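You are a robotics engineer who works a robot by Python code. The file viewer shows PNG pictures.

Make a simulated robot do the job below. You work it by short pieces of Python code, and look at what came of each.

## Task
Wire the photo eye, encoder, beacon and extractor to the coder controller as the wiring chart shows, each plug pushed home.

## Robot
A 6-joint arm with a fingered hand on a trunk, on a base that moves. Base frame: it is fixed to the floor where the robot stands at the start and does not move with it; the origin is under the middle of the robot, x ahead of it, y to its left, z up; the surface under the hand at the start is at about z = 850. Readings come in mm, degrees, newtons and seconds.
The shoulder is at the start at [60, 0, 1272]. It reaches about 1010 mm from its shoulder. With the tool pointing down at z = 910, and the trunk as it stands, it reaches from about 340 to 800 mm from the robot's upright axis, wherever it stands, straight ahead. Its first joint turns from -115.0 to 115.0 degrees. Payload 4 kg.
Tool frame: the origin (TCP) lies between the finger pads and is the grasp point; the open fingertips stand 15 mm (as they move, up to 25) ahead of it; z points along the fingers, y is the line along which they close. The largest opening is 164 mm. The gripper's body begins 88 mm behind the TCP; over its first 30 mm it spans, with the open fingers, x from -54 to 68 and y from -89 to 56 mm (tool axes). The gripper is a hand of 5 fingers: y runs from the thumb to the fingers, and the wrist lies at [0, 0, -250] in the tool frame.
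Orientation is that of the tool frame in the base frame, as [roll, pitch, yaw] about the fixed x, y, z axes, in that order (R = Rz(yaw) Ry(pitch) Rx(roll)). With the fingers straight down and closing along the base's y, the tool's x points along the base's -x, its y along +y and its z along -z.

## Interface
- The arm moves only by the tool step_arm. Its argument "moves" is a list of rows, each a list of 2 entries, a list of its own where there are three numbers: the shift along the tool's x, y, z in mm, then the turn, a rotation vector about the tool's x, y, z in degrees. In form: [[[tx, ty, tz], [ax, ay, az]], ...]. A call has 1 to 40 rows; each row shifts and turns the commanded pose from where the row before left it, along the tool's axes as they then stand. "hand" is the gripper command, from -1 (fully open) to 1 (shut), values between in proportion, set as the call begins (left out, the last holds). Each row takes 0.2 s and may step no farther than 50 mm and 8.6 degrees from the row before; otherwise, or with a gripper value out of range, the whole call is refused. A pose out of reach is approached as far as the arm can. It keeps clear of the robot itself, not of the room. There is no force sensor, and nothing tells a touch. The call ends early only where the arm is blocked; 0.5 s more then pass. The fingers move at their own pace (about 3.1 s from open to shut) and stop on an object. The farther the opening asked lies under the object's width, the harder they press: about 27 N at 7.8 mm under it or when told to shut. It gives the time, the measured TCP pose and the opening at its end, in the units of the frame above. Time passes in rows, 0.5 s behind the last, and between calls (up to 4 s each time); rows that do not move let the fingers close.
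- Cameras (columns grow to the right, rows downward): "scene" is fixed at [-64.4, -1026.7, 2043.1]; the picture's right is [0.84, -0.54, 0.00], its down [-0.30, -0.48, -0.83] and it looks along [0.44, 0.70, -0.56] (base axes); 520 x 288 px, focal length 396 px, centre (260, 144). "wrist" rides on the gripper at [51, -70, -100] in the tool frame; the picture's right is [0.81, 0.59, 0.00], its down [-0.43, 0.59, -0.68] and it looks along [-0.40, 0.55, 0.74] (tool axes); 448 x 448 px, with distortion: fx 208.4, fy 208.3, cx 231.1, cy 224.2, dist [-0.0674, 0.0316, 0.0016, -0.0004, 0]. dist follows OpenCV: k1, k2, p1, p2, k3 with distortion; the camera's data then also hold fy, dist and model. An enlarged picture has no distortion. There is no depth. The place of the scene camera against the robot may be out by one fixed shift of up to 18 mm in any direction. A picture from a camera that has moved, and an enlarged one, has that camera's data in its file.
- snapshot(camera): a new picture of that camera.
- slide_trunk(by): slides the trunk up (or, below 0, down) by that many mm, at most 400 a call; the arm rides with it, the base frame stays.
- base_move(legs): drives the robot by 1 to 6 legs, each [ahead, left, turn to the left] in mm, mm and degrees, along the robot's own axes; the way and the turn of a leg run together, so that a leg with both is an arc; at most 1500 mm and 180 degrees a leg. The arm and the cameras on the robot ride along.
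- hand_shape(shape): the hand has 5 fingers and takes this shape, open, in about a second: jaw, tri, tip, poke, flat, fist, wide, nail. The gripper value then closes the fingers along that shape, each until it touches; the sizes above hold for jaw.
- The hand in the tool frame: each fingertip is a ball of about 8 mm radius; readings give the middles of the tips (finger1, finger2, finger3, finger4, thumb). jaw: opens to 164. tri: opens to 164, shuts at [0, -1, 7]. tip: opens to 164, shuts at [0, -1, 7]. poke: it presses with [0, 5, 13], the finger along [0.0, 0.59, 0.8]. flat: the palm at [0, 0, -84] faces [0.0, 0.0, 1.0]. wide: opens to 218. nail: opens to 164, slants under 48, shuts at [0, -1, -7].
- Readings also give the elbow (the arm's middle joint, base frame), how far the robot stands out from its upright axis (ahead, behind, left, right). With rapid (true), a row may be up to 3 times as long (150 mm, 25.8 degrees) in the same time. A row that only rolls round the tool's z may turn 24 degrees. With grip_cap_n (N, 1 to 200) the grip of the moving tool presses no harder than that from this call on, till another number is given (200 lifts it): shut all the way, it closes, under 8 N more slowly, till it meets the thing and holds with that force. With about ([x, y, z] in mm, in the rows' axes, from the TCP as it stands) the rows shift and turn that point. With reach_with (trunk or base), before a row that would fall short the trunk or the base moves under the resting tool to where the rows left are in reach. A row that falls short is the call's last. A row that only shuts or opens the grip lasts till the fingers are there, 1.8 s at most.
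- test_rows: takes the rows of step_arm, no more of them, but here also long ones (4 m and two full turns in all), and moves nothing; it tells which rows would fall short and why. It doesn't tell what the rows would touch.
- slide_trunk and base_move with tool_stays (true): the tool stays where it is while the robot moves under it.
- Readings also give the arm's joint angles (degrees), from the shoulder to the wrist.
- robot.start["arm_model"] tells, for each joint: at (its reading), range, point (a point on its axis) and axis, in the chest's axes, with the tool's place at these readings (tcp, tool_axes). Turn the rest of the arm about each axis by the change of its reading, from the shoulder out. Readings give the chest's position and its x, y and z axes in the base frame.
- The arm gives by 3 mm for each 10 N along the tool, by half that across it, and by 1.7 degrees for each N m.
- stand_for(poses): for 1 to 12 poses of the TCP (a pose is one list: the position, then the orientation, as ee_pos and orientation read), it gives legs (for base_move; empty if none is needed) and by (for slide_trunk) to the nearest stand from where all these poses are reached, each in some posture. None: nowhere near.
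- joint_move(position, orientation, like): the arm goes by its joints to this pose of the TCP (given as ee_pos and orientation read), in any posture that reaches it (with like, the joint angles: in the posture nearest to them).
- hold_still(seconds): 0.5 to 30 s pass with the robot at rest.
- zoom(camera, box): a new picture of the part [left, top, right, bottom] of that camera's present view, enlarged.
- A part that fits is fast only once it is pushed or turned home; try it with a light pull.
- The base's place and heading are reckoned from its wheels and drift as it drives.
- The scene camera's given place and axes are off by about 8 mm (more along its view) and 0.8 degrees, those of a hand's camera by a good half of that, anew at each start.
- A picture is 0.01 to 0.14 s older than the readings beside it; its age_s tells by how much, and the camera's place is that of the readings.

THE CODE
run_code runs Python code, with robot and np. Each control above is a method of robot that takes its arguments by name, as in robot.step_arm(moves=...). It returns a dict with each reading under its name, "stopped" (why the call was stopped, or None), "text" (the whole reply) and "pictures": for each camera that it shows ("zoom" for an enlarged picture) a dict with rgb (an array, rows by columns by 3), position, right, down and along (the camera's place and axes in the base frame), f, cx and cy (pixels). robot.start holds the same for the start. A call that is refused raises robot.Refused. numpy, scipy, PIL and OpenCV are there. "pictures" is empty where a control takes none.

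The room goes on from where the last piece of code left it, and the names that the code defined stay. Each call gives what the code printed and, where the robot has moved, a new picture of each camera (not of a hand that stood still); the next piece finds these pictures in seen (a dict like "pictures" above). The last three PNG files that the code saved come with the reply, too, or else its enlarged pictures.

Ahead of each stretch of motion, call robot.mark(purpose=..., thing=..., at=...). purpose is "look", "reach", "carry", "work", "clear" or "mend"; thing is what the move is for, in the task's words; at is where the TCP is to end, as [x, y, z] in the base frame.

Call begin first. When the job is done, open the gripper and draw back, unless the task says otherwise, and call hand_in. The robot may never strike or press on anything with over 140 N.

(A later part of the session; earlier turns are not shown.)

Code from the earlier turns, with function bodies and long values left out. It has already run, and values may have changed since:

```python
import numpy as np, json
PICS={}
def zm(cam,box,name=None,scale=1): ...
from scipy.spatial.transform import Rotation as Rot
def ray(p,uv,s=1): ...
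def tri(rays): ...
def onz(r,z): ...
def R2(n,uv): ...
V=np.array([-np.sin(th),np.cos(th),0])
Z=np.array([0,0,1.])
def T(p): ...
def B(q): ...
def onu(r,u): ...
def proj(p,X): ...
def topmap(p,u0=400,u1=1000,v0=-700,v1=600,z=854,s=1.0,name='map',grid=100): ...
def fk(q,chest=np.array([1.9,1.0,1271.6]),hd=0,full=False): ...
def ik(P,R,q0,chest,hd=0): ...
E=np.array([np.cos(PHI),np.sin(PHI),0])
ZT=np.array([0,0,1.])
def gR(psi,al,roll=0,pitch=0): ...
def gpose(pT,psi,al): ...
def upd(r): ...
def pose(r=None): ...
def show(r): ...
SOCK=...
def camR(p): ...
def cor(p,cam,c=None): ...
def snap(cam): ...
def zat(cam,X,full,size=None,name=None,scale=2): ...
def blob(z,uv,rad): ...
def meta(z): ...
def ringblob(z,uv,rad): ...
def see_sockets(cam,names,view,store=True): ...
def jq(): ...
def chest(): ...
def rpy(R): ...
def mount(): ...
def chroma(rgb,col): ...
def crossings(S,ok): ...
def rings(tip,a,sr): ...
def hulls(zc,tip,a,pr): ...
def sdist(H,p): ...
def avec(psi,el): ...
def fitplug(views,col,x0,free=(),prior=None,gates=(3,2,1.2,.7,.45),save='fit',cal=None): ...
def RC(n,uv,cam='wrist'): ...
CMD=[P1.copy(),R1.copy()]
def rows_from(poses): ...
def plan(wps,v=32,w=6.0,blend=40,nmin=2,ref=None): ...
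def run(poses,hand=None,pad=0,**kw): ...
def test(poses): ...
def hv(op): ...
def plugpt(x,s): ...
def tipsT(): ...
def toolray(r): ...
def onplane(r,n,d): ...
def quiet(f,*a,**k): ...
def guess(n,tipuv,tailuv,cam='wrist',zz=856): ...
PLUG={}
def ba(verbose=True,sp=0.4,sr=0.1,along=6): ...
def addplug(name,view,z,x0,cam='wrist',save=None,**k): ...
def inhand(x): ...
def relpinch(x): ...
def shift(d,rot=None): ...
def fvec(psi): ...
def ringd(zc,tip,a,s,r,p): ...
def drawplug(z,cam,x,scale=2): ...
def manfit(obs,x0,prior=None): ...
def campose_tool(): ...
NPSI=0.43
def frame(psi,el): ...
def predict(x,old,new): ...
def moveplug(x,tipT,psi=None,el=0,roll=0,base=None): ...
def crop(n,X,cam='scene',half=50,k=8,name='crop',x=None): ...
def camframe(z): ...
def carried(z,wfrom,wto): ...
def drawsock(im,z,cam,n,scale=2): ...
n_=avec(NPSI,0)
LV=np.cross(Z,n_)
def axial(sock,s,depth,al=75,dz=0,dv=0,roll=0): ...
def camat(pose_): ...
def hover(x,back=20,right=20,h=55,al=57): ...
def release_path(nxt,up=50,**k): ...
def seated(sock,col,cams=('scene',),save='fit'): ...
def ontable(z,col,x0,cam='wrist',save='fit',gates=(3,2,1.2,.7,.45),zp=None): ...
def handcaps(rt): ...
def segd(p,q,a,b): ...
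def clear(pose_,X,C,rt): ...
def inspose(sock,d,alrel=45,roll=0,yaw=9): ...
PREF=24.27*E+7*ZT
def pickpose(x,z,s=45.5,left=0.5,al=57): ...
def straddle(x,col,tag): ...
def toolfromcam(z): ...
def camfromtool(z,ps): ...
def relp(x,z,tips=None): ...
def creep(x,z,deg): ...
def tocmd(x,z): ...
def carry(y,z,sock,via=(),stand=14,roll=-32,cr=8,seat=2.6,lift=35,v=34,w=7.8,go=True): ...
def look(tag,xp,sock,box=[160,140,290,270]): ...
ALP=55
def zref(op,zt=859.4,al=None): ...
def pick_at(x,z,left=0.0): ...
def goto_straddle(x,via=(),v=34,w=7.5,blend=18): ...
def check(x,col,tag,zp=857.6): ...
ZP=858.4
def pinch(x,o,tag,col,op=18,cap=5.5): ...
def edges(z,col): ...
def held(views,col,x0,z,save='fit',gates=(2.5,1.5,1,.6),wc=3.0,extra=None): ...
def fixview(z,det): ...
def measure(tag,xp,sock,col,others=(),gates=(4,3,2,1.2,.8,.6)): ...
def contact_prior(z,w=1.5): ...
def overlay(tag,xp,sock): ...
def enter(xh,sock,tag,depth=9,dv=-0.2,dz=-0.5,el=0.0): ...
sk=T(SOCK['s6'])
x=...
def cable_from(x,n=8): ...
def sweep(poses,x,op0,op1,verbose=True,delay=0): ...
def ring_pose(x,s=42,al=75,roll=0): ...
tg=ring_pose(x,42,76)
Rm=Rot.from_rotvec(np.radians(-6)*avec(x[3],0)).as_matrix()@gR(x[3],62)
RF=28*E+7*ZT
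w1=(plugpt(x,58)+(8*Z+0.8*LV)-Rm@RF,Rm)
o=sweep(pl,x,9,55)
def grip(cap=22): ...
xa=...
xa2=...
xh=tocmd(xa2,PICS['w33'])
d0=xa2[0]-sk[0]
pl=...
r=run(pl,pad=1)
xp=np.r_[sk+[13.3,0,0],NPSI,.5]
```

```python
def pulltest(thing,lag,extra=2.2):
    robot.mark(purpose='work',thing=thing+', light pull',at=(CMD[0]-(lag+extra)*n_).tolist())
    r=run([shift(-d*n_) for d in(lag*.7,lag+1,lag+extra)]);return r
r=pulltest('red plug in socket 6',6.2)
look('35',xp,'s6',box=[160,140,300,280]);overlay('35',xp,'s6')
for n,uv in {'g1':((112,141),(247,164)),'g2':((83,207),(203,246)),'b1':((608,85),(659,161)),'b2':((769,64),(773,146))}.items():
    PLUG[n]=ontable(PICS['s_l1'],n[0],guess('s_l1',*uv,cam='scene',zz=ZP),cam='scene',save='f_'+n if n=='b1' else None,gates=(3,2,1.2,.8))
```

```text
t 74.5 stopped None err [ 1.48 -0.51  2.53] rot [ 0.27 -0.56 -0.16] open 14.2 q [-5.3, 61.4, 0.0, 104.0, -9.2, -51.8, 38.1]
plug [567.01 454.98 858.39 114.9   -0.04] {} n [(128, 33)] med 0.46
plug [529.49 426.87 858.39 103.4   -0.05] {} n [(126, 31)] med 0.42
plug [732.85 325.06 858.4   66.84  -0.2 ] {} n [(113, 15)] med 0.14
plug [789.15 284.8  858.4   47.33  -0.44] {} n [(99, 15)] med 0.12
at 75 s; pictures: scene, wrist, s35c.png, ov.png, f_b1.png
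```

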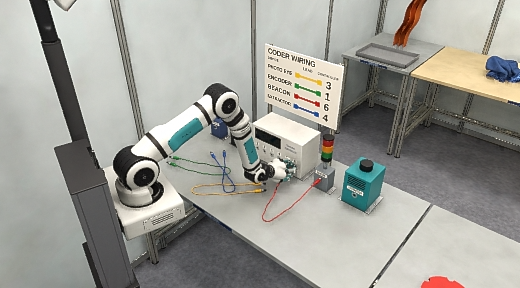

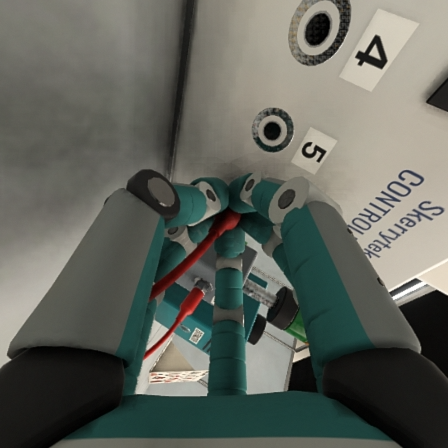

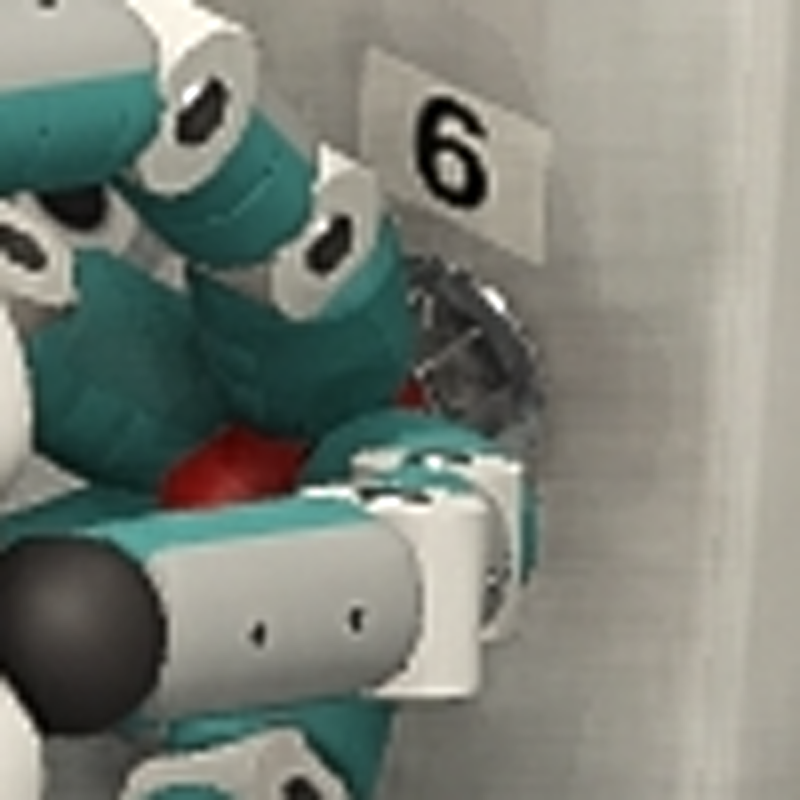

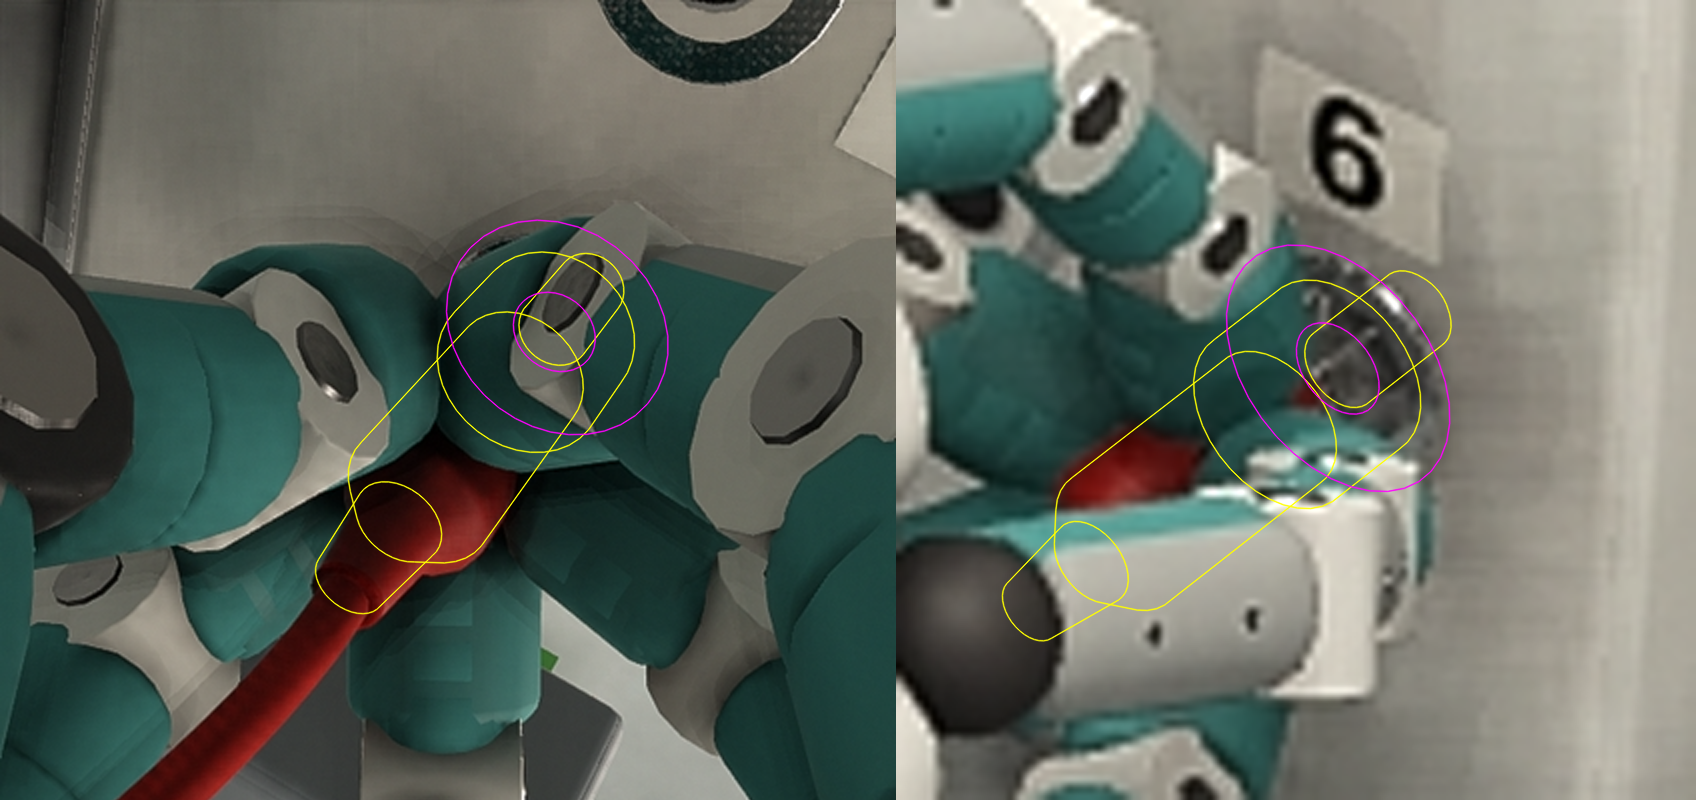

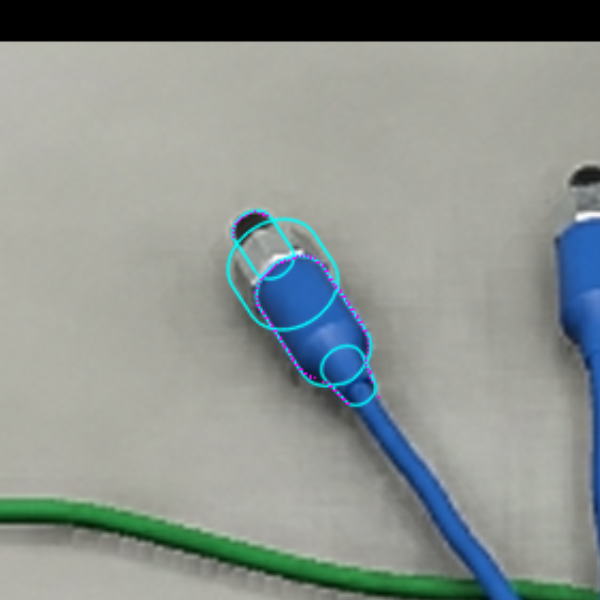

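```python
def letgo(thing,unload=2.0,dz=0):
    robot.mark(purpose='clear',thing=thing,at=(CMD[0]-26*n_+50*Z).tolist())
    return run([shift(unload*n_+dz*Z),shift(unload*n_+dz*Z),shift((unload-1)*n_+dz*Z)],hand=hv(54),grip_cap_n=200)
def away(up=55): return [shift(-12*n_+4*Z),shift(-30*n_+up*Z)]
r=letgo('red plug in socket 6',dz=1.5)
xb1=PLUG['b1'];tg=hover(xb1,al=ALP)
pl=plan(away()+[gpose((740,60,975),35,58),tg],v=40,w=7.5,blend=14);print(len(pl));test(pl)
robot.mark(purpose='reach',thing='blue lead, upper end',at=pick_at(xb1,860)[0].tolist())
r=run(pl)
Wf=snap('wrist');z=zat('wrist',plugpt(xb1,30),Wf,size=130,name='w36')
xb1w=ontable(z,'b',xb1)
_=seated('s6','r',save='f1')
z=zm('scene',[140,110,400,254]);_=topmap(cor(z,'scene'),u0=400,u1=900,v0=-550,v1=550)
```

```text
t 75.6 stopped None err [-2.31  0.3   0.33] rot [ 0.01  0.14 -0.03] open 31.0 q [-5.3, 61.1, 0.0, 104.3, -9.2, -51.2, 38.1]
14
every row is in reach
fingertips at the last pose, as now bent (base frame): [[598.0, 472.0, 940.0], [627.0, 482.0, 959.0], [655.0, 466.0, 941.0], [642.0, 447.0, 913.0], [606.0, 451.0, 913.0]]
t 79.2 stopped None err [-1.    1.01  0.12] rot [ 0.29  0.2  -0.05] open 53.6 q [-26.5, 56.9, 0.0, 98.5, -75.7, -45.2, 65.4]
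plug [734.36 326.86 857.45  67.02   0.12] {} n [(507, 72)] med 0.29
plug [ 868.67 -119.57  920.19    1.6    -1.44] {} n [(143, 4)] med 0.43
s6 depth 11.85
at 79 s; pictures: scene, wrist, fit.png, f1.png, map.png
```

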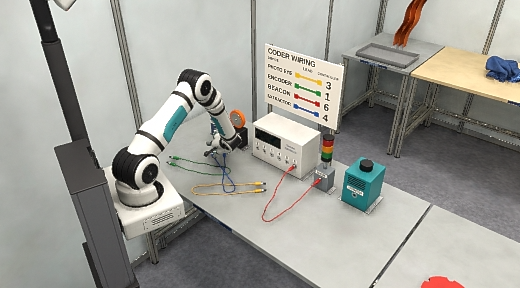

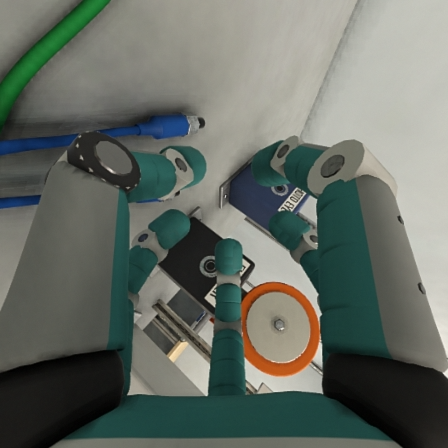

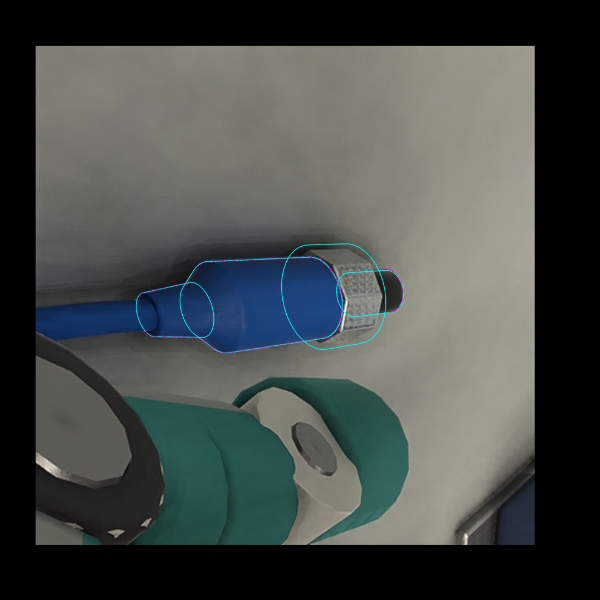

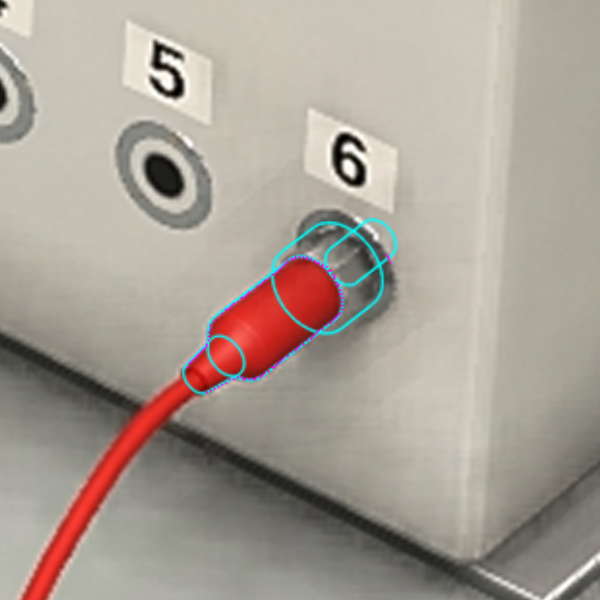

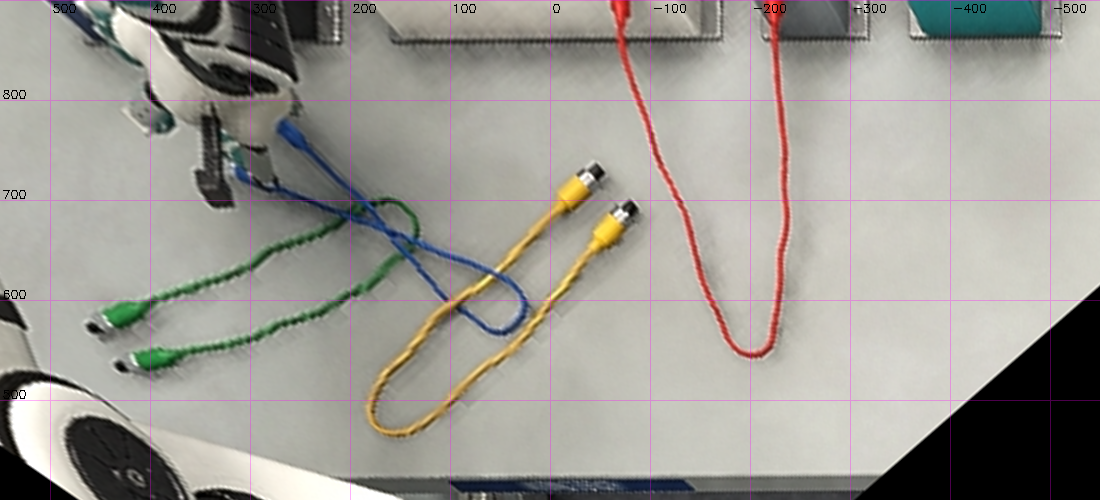

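```python
def depth_scene(sock,col,reps=3,show=None):
    sk=T(SOCK[sock]);out=[];F=snap('scene');ims=[]
    for i in range(reps):
        z=zat('scene',SOCK[sock]-20*n_+np.array([0,0,i*1.3]),F)
        x,_=quiet(fitplug,[(z,'scene')],col,np.r_[sk+[12.5,0,0],NPSI,0.5],gates=(2,1.2,.8),prior=lambda y:[(plugpt(y,10)@V-sk[1])*30,(plugpt(y,10)[2]-sk[2])*30,(y[3]-NPSI)*.3,y[4]*.3],save=None);out.append([x[0]-sk[0],x[3],x[4]])
    PICS['tmp']=z;q=crop('tmp',SOCK[sock]-12*n_,half=30,k=14,name=show or 'crop')
    print(sock,'depth,yaw,pitch',np.mean(out,0).round(2),'sd',np.std(out,0).round(2));return np.mean(out,0)
depth_scene('s6','r',show='c1');depth_scene('be','r',show='c2')
```

```text
s6 depth,yaw,pitch [11.77  2.24 -2.11] sd [0.18 0.28 0.44]
be depth,yaw,pitch [12.76  0.18  1.25] sd [0.05 0.11 0.16]
at 79 s; pictures: c1.png, c2.png
```

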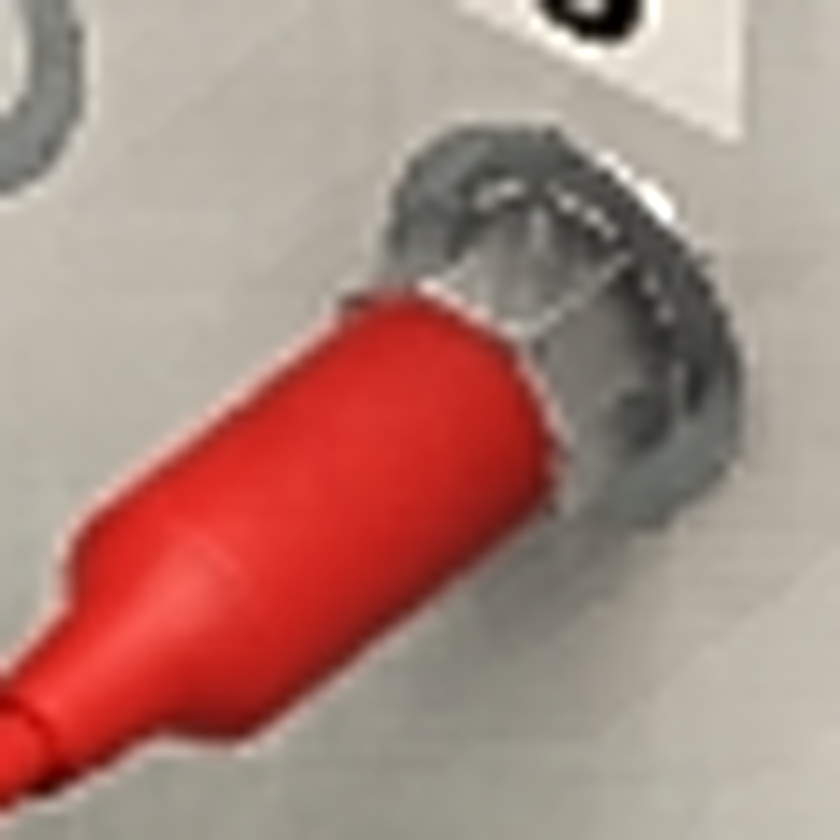

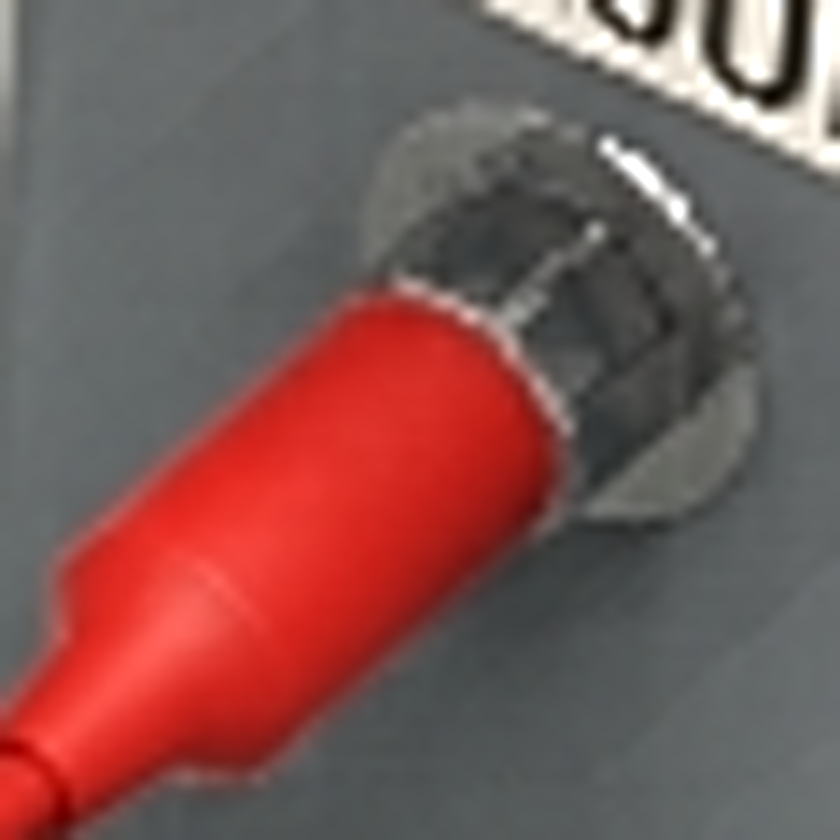

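```python
xb1=(xb1+xb1w)/2
def descend(x):
    pl=plan([pick_at(x,888),pick_at(x,868)],v=20,blend=6)[:-1]+[pick_at(x,867.5),pick_at(x,zref(43)+1.5)]
    r=run(pl,hand=hv(43));print(r['fingertips']);return r
r=descend(xb1)
y,o=check(xb1,'b','37',zp=858.4)
```

```text
t 80.8 stopped None err [-0.12 -0.03 -0.46] rot [ 0.37  0.16 -0.29] open 43.8 q [-29.2, 63.9, 0.0, 95.2, -69.4, -45.4, 60.0]
[[28.8, -8.7, 6.0], [16.8, 22.6, 6.0], [-17.2, 24.2, 6.1], [-28.0, -8.3, 5.9], [-0.1, -28.1, 5.9]]
plug [733.64 326.98 858.09  67.24  -0.38] {} n [(364, 68)] med 0.37
f1(31.2,28.2,31.0) f2(21.0,0.1,46.1) f3(31.7,-28.3,30.6) f4(50.4,-17.9,3.9) th(50.0,16.3,4.2)
off: left 0.8, s 50.2
at 81 s; pictures: scene, wrist, w37.png, fit.png
```

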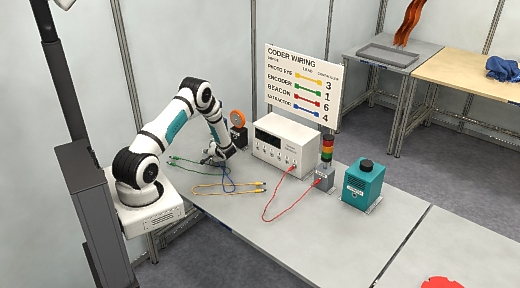

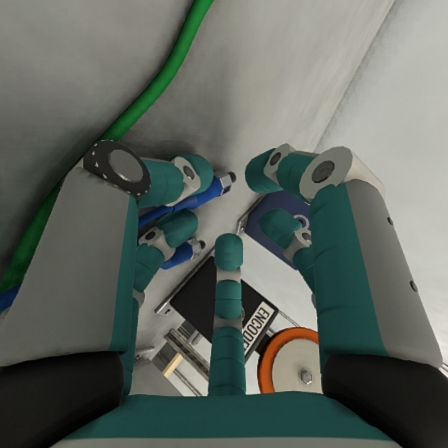

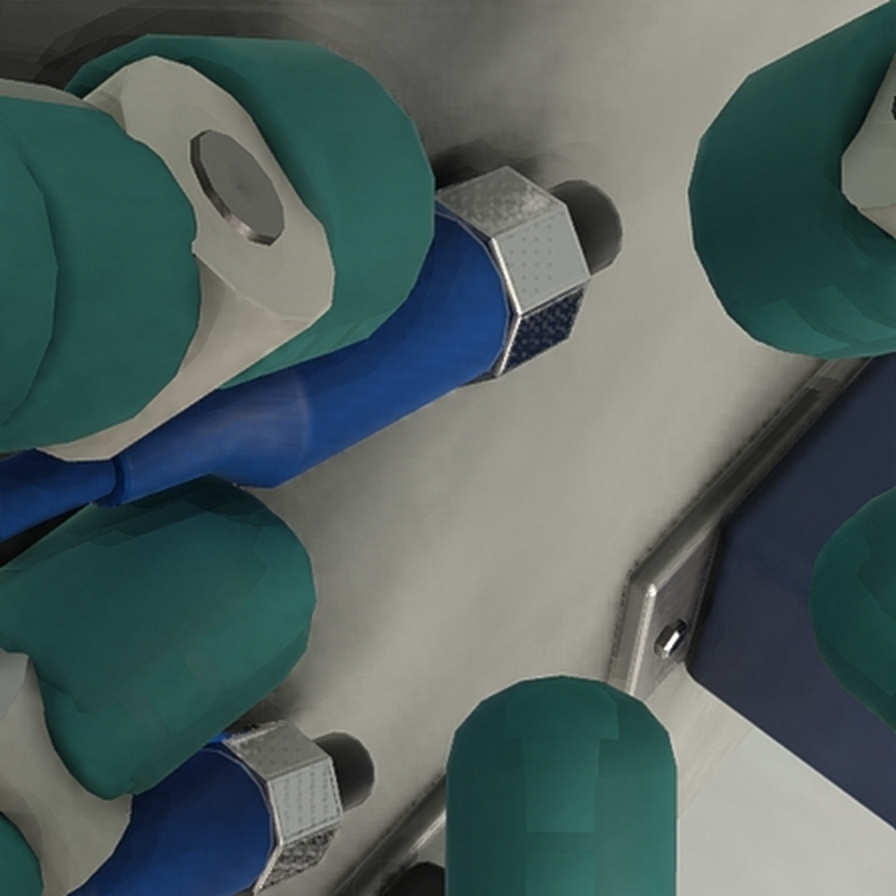

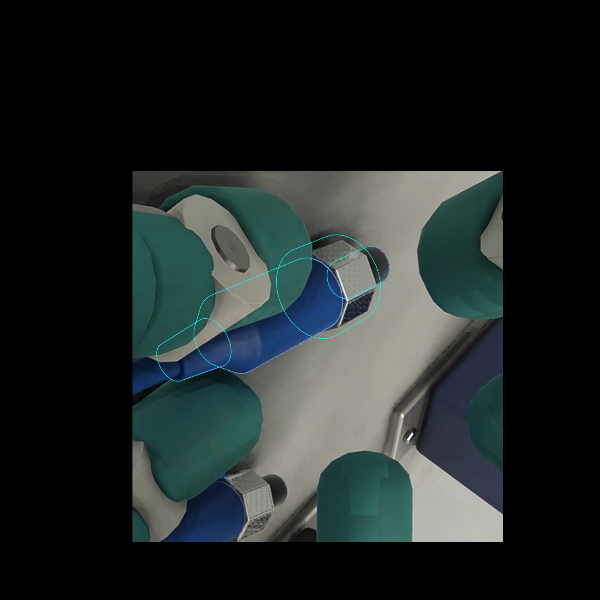

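```python
z=pinch(y,o,'38','b')
y2=held([(z,'wrist')],'b',y+[0,1,13,4,1],z)
```

```text
t 81.6 stopped None err [-0.6  -0.64 -0.85] rot [ 0.04  0.11 -0.25] open 35.6 q [-29.4, 64.5, 0.0, 94.7, -69.1, -44.9, 59.8]
[[19.7, -6.2, 4.1], [12.5, 17.8, 4.2], [-11.7, 16.4, 4.1], [-21.1, -4.6, 4.9], [-0.2, -23.7, 6.3]]
t 83.4 stopped None err [-0.92 -0.66  0.15] rot [ 0.12  0.07 -0.19] open 29.6 q [-29.3, 62.9, 0.0, 95.7, -69.7, -44.9, 60.6]
[[17.4, -5.6, 5.0], [11.0, 15.5, 5.2], [-10.3, 14.1, 4.9], [-20.9, -2.9, 5.7], [-0.2, -22.0, 5.6]]
plug [731.22 329.   870.69  71.3   -0.65] {} n [(325, 5)] med 0.34
f1(33.6,17.7,20.9) f2(27.4,-0.5,31.7) f3(36.6,-16.2,20.7) f4(47.1,-13.9,3.7) th(46.8,14.1,1.0)
at 83 s; pictures: scene, wrist, w38.png, fit.png
```

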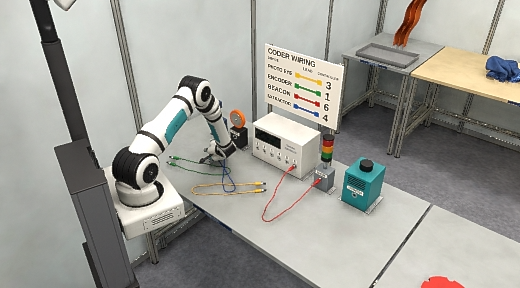

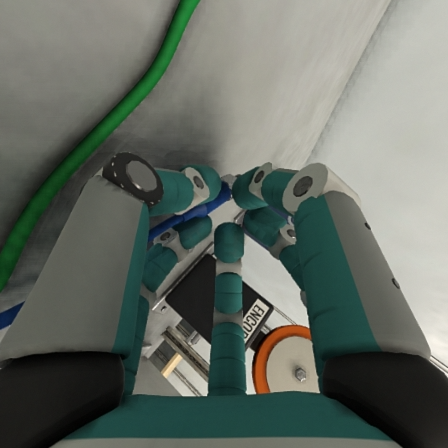

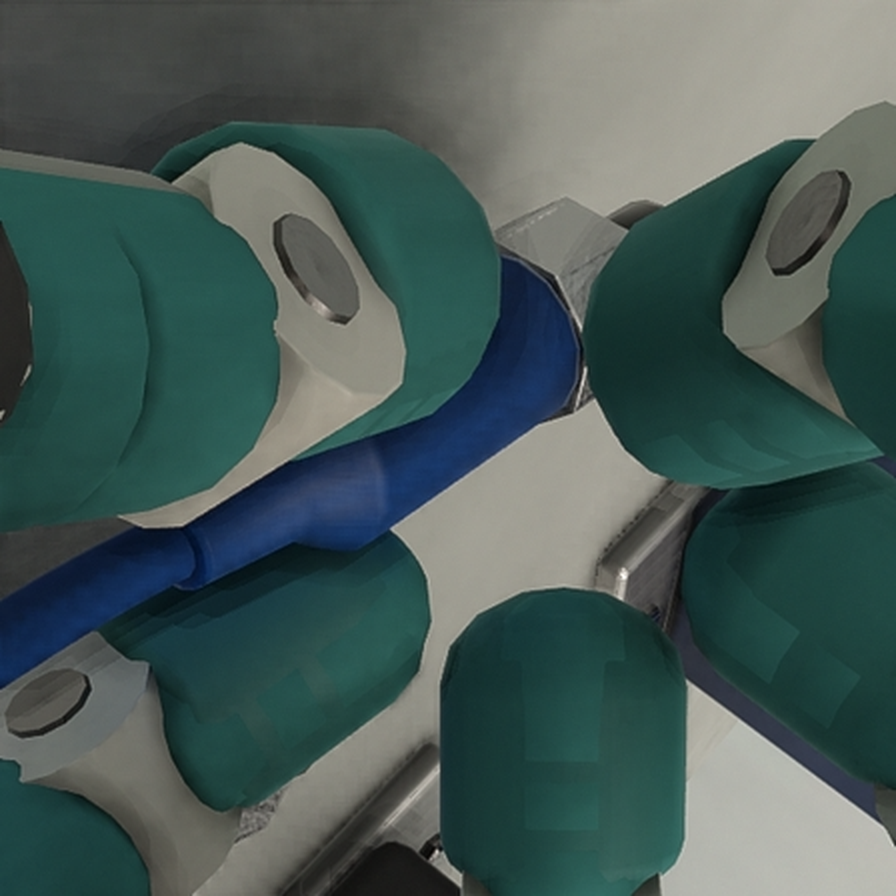

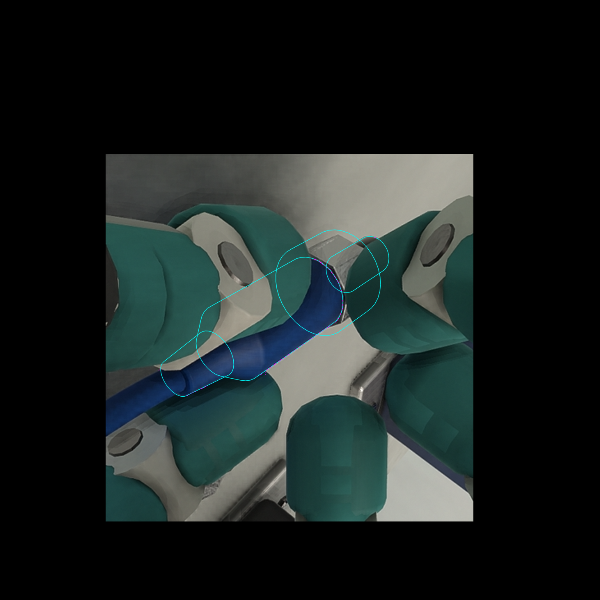

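```python
def joints(pl,verbose=True):
    q=jq();out=[]
    for P,R in pl:
        q,e=ik(P,R,q,chest());out.append(np.r_[q,e])
    out=np.array(out)
    if verbose: print(out.round(0).astype(int).T)
    return out
xh=tocmd(y2,z)
wps=[moveplug(xh,p,psi=ps) for p,ps in [((735,320,915),66),((748,180,945),18),((695,0,950),-22),((592,-215,930),-48),((563,-318,885),-52),((561,-321,868),-52)]]
pl=plan(wps,v=42,w=7.8,blend=30,ref=18*E+7*ZT);print(len(pl));test(pl);_=joints(pl)
```

```text
23
every row is in reach
fingertips at the last pose, as now bent (base frame): [[611.0, -117.0, 889.0], [606.0, -134.0, 900.0], [589.0, -141.0, 890.0], [582.0, -134.0, 872.0], [599.0, -111.0, 869.0]]
[[-30 -30 -30 -31 -32 -33 -34 -36 -37 -37 -37 -37 -37 -35 -32 -29 -24 -20 -15  -8  -2   2   2]
 [ 61  57  54  52  50  48  47  46  45  44  43  43  43  43  43  43  44  44  46  48  52  54  56]
 [ 97 102 107 112 116 119 121 123 125 127 128 129 130 131 133 134 135 136 136 135 133 132 130]
 [-68 -63 -52 -41 -29 -18  -7   4  14  23  32  40  47  52  52  52  52  52  50  45  39  36  35]
 [-44 -43 -42 -42 -42 -43 -43 -44 -45 -47 -48 -49 -50 -51 -53 -54 -55 -56 -57 -58 -59 -60 -61]
 [ 60  59  54  49  45  41  38  35  33  32  31  30  29  30  32  33  35  36  38  39  40  40  41]
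 [  0   0   0   0   0   0   0   0   0   0   0   0   0   0   0   0   0   0   0   0   0   0   0]]
at 83 s; pictures: scene, wrist
```

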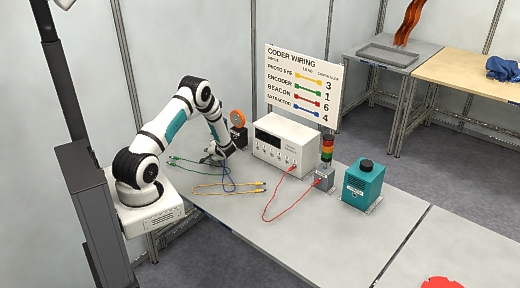

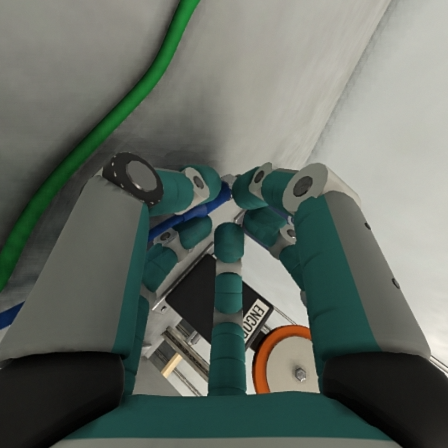

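```python
robot.mark(purpose='carry',thing='blue lead, upper end out of the hook round the yellow lead',at=pl[-1][0].tolist())
r=run(pl);print(r['fingertips'])
def table(name='map'):
    z=zm('scene',[140,110,400,254]);return topmap(cor(z,'scene'),u0=400,u1=900,v0=-550,v1=550,name=name)
z=zm('wrist',[160,150,270,260],'w39',2)
zz=zm('scene',[160,140,330,240],'s39',2);_=table()
```

```text
t 88.7 stopped None err [1.04 0.4  1.61] rot [ 0.09  0.13 -0.08] open 27.6 q [2.3, 56.0, 0.0, 130.7, 35.5, -60.9, 40.8]
[[14.2, -5.4, 3.9], [10.5, 12.8, 3.8], [-8.7, 13.2, 4.1], [-20.2, -1.6, 5.3], [-0.2, -22.0, 5.6]]
at 89 s; pictures: scene, wrist, w39.png, s39.png, map.png
```

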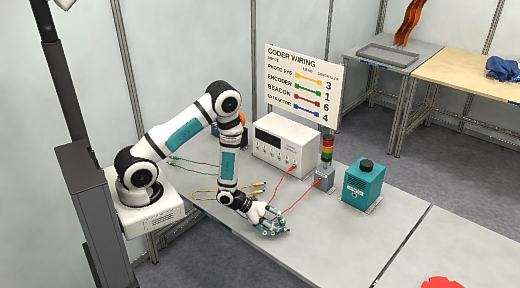

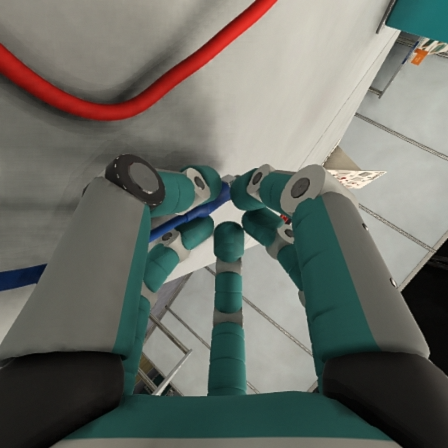

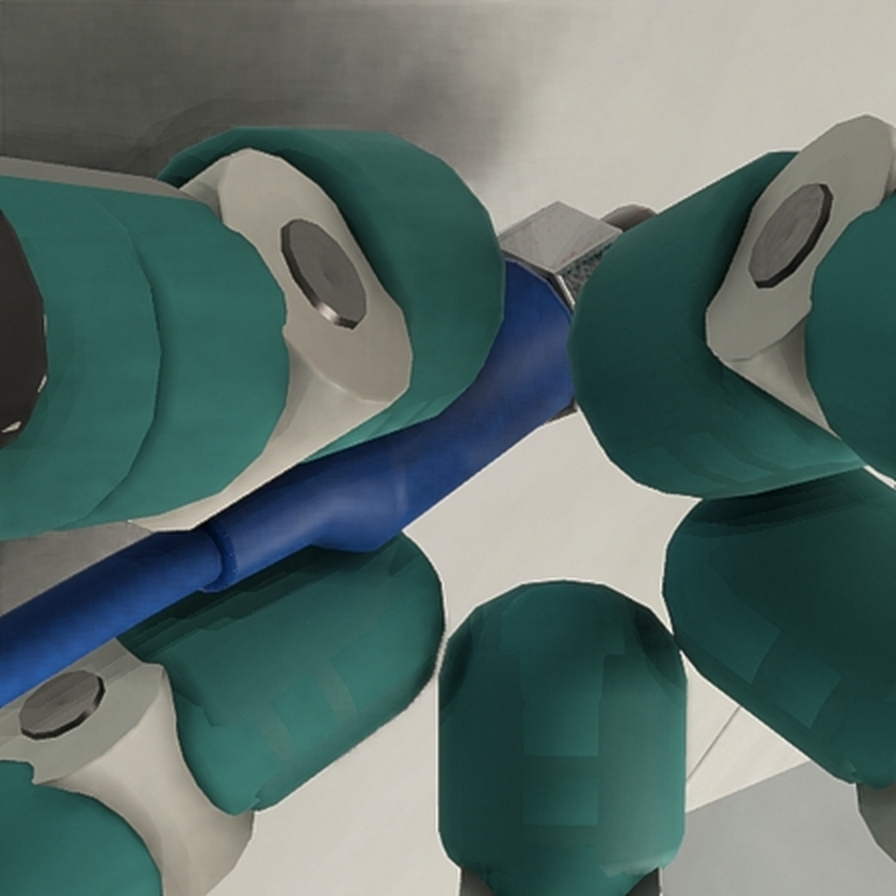

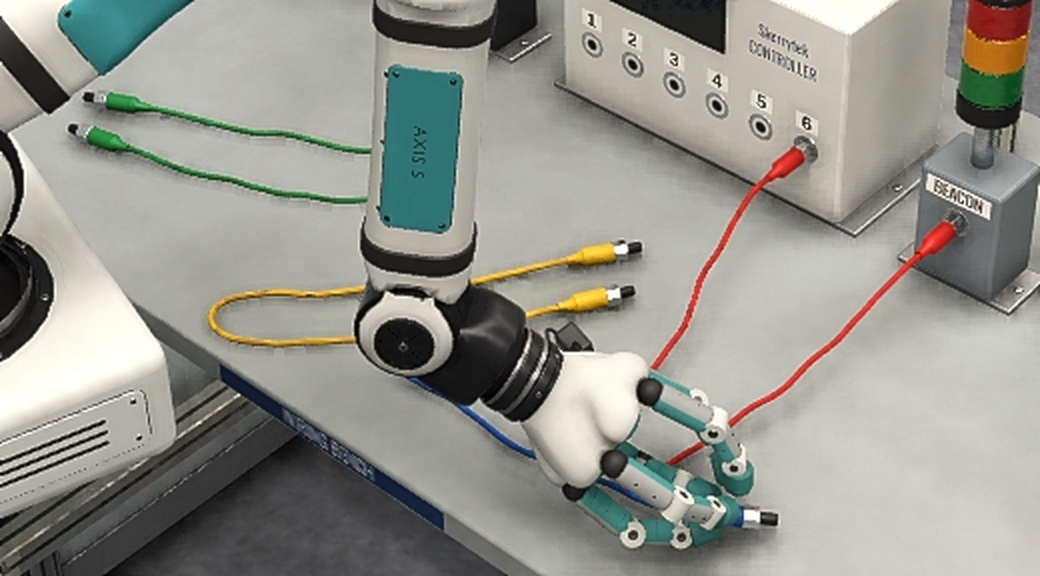

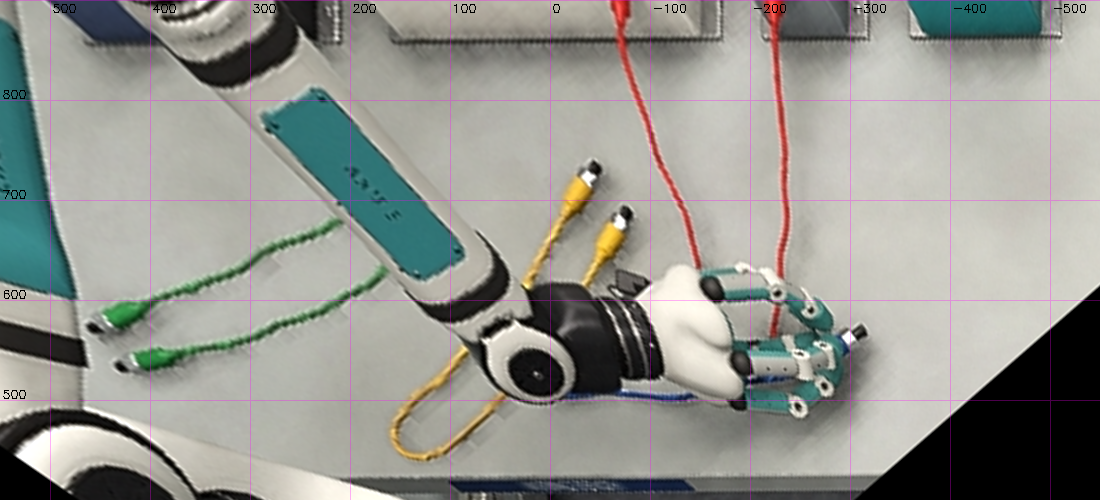

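```python
Sf=snap('scene');zs=zat('scene',plugpt(PLUG['y1'],30),Sf,name='s40')
xy1=ontable(zs,'y',np.r_[734,-44,ZP,-30,0],cam='scene',gates=(6,4,3,2,1.2,.8),save='f1')
xy2=ontable(zs,'y',np.r_[690,-80,ZP,-33,0],cam='scene',gates=(6,4,3,2,1.2,.8),save='f2')
zr=(CMD[0]+CMD[1]@PREF)[2];print('zref now',zr,'target',zref(27)+1)
```

```text
plug [732.38 -50.91 858.39 -32.72   0.07] {} n [(143, 42)] med 0.25
plug [687.53 -81.53 858.4  -29.89   0.05] {} n [(154, 46)] med 0.2
zref now 863.0073101461769 target 854.9659091685957
at 89 s; pictures: s40.png, f1.png, f2.png
```

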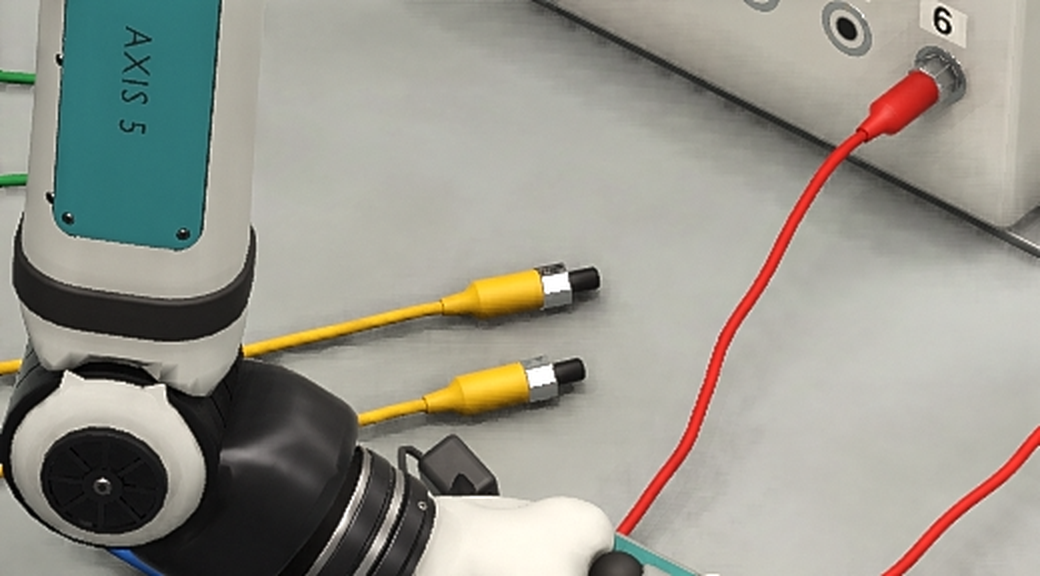

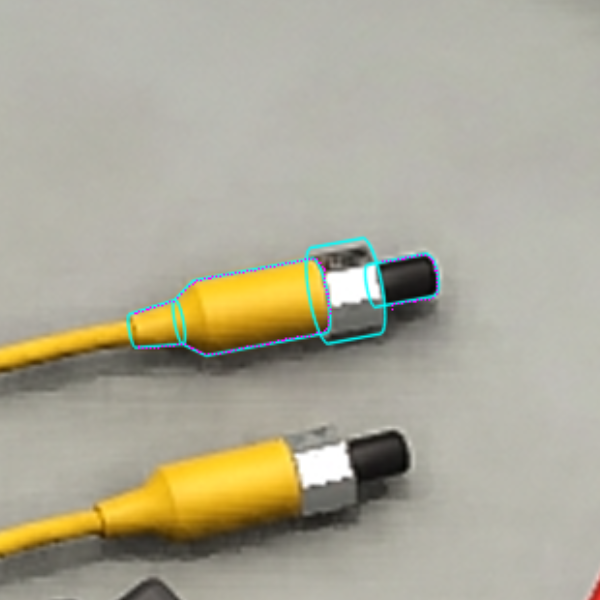

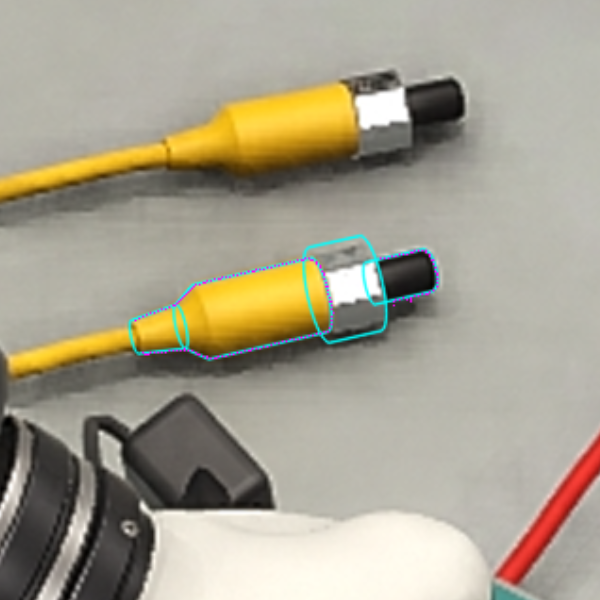

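```python
r=run([shift(-5*Z),shift(-7.5*Z)])
robot.mark(purpose='clear',thing='blue lead, upper end',at=(CMD[0]+60*Z).tolist())
r=run([shift(3.5*Z),shift(7*Z),shift(16*Z)],hand=hv(43),grip_cap_n=200)
robot.mark(purpose='reach',thing='yellow lead, first plug',at=pick_at(xy1,860)[0].tolist())
pl=plan([shift(45*Z),pick_at(xy1,935),pick_at(xy1,905)],v=42,w=7.5,blend=20);print(len(pl));test(pl)
r=run(pl)
zz=zm('scene',[160,140,330,240],'s41',2);_=table()
```

```text
t 89.5 stopped None err [-0.67  0.27  2.41] rot [ 0.09  0.13 -0.08] open 27.6 q [2.4, 57.4, 0.0, 130.0, 35.2, -61.5, 41.3]
t 90.6 stopped None err [-0.27  0.57  3.11] rot [ 0.09  0.13 -0.08] open 43.7 q [2.4, 54.4, 0.0, 131.8, 35.6, -60.4, 40.5]
11
every row is in reach
fingertips at the last pose, as now bent (base frame): [[697.0, 193.0, 933.0], [699.0, 163.0, 949.0], [681.0, 139.0, 933.0], [666.0, 154.0, 906.0], [675.0, 188.0, 906.0]]
t 93.4 stopped None err [0.83 1.2  0.3 ] rot [0.03 0.01 0.1 ] open 43.7 q [-30.3, 50.5, 0.0, 119.6, 52.5, -48.5, 26.5]
at 93 s; pictures: scene, wrist, s41.png, map.png
```

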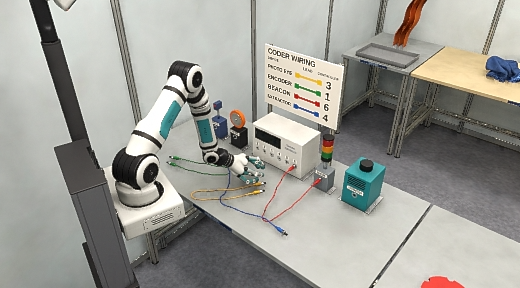

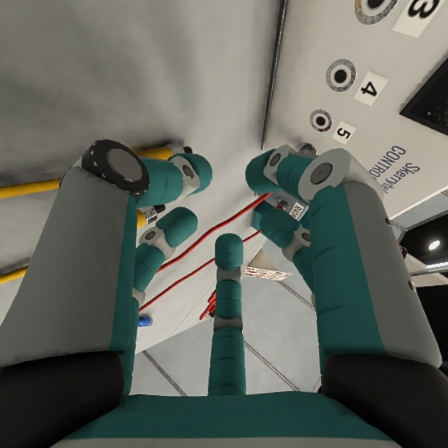

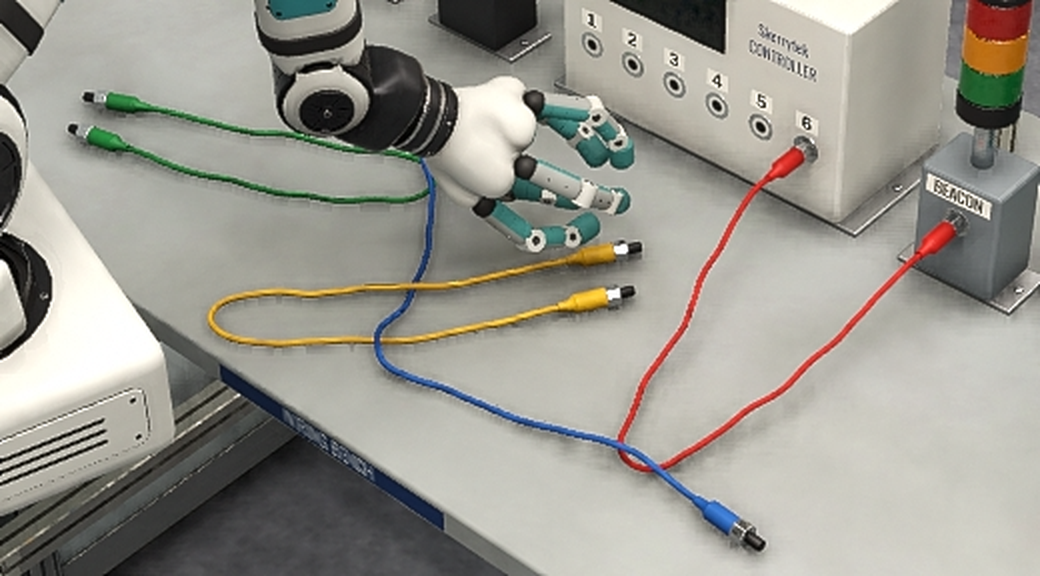

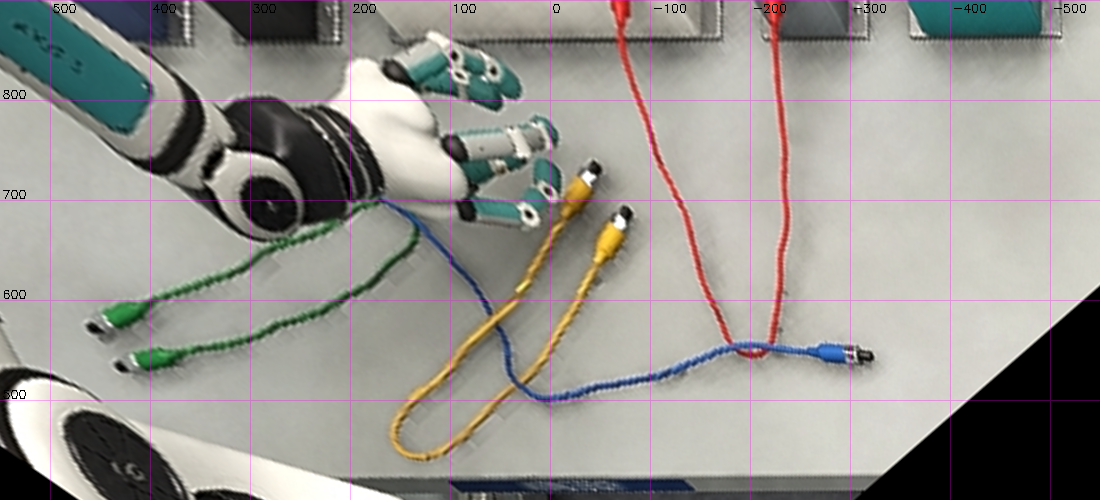

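```python
Sf=snap('scene');zs=zat('scene',plugpt(xy1,30),Sf);xy1=ontable(zs,'y',xy1,cam='scene',gates=(3,2,1.2,.8),save=None)
r=descend(xy1)
y,o=check(xy1,'y','42',zp=858.4)
```

```text
plug [732.31 -50.88 858.4  -32.75   0.09] {} n [(147, 44)] med 0.18
t 94.8 stopped None err [-0.14  1.55 -0.16] rot [0.03 0.01 0.14] open 43.7 q [-30.4, 57.8, 0.0, 115.7, 50.4, -50.6, 30.0]
[[28.2, -8.9, 7.1], [16.5, 23.2, 6.3], [-16.9, 23.9, 6.2], [-28.3, -8.9, 7.0], [0.2, -29.9, 5.6]]
plug [733.2  -53.14 858.48 -32.44   0.02] {} n [(314, 63)] med 0.27
f1(31.4,29.6,29.8) f2(21.3,1.3,45.9) f3(32.4,-26.1,30.3) f4(50.8,-16.0,2.7) th(51.9,19.4,3.3)
off: left -1.7, s 51.3
at 95 s; pictures: scene, wrist, w42.png, fit.png
```

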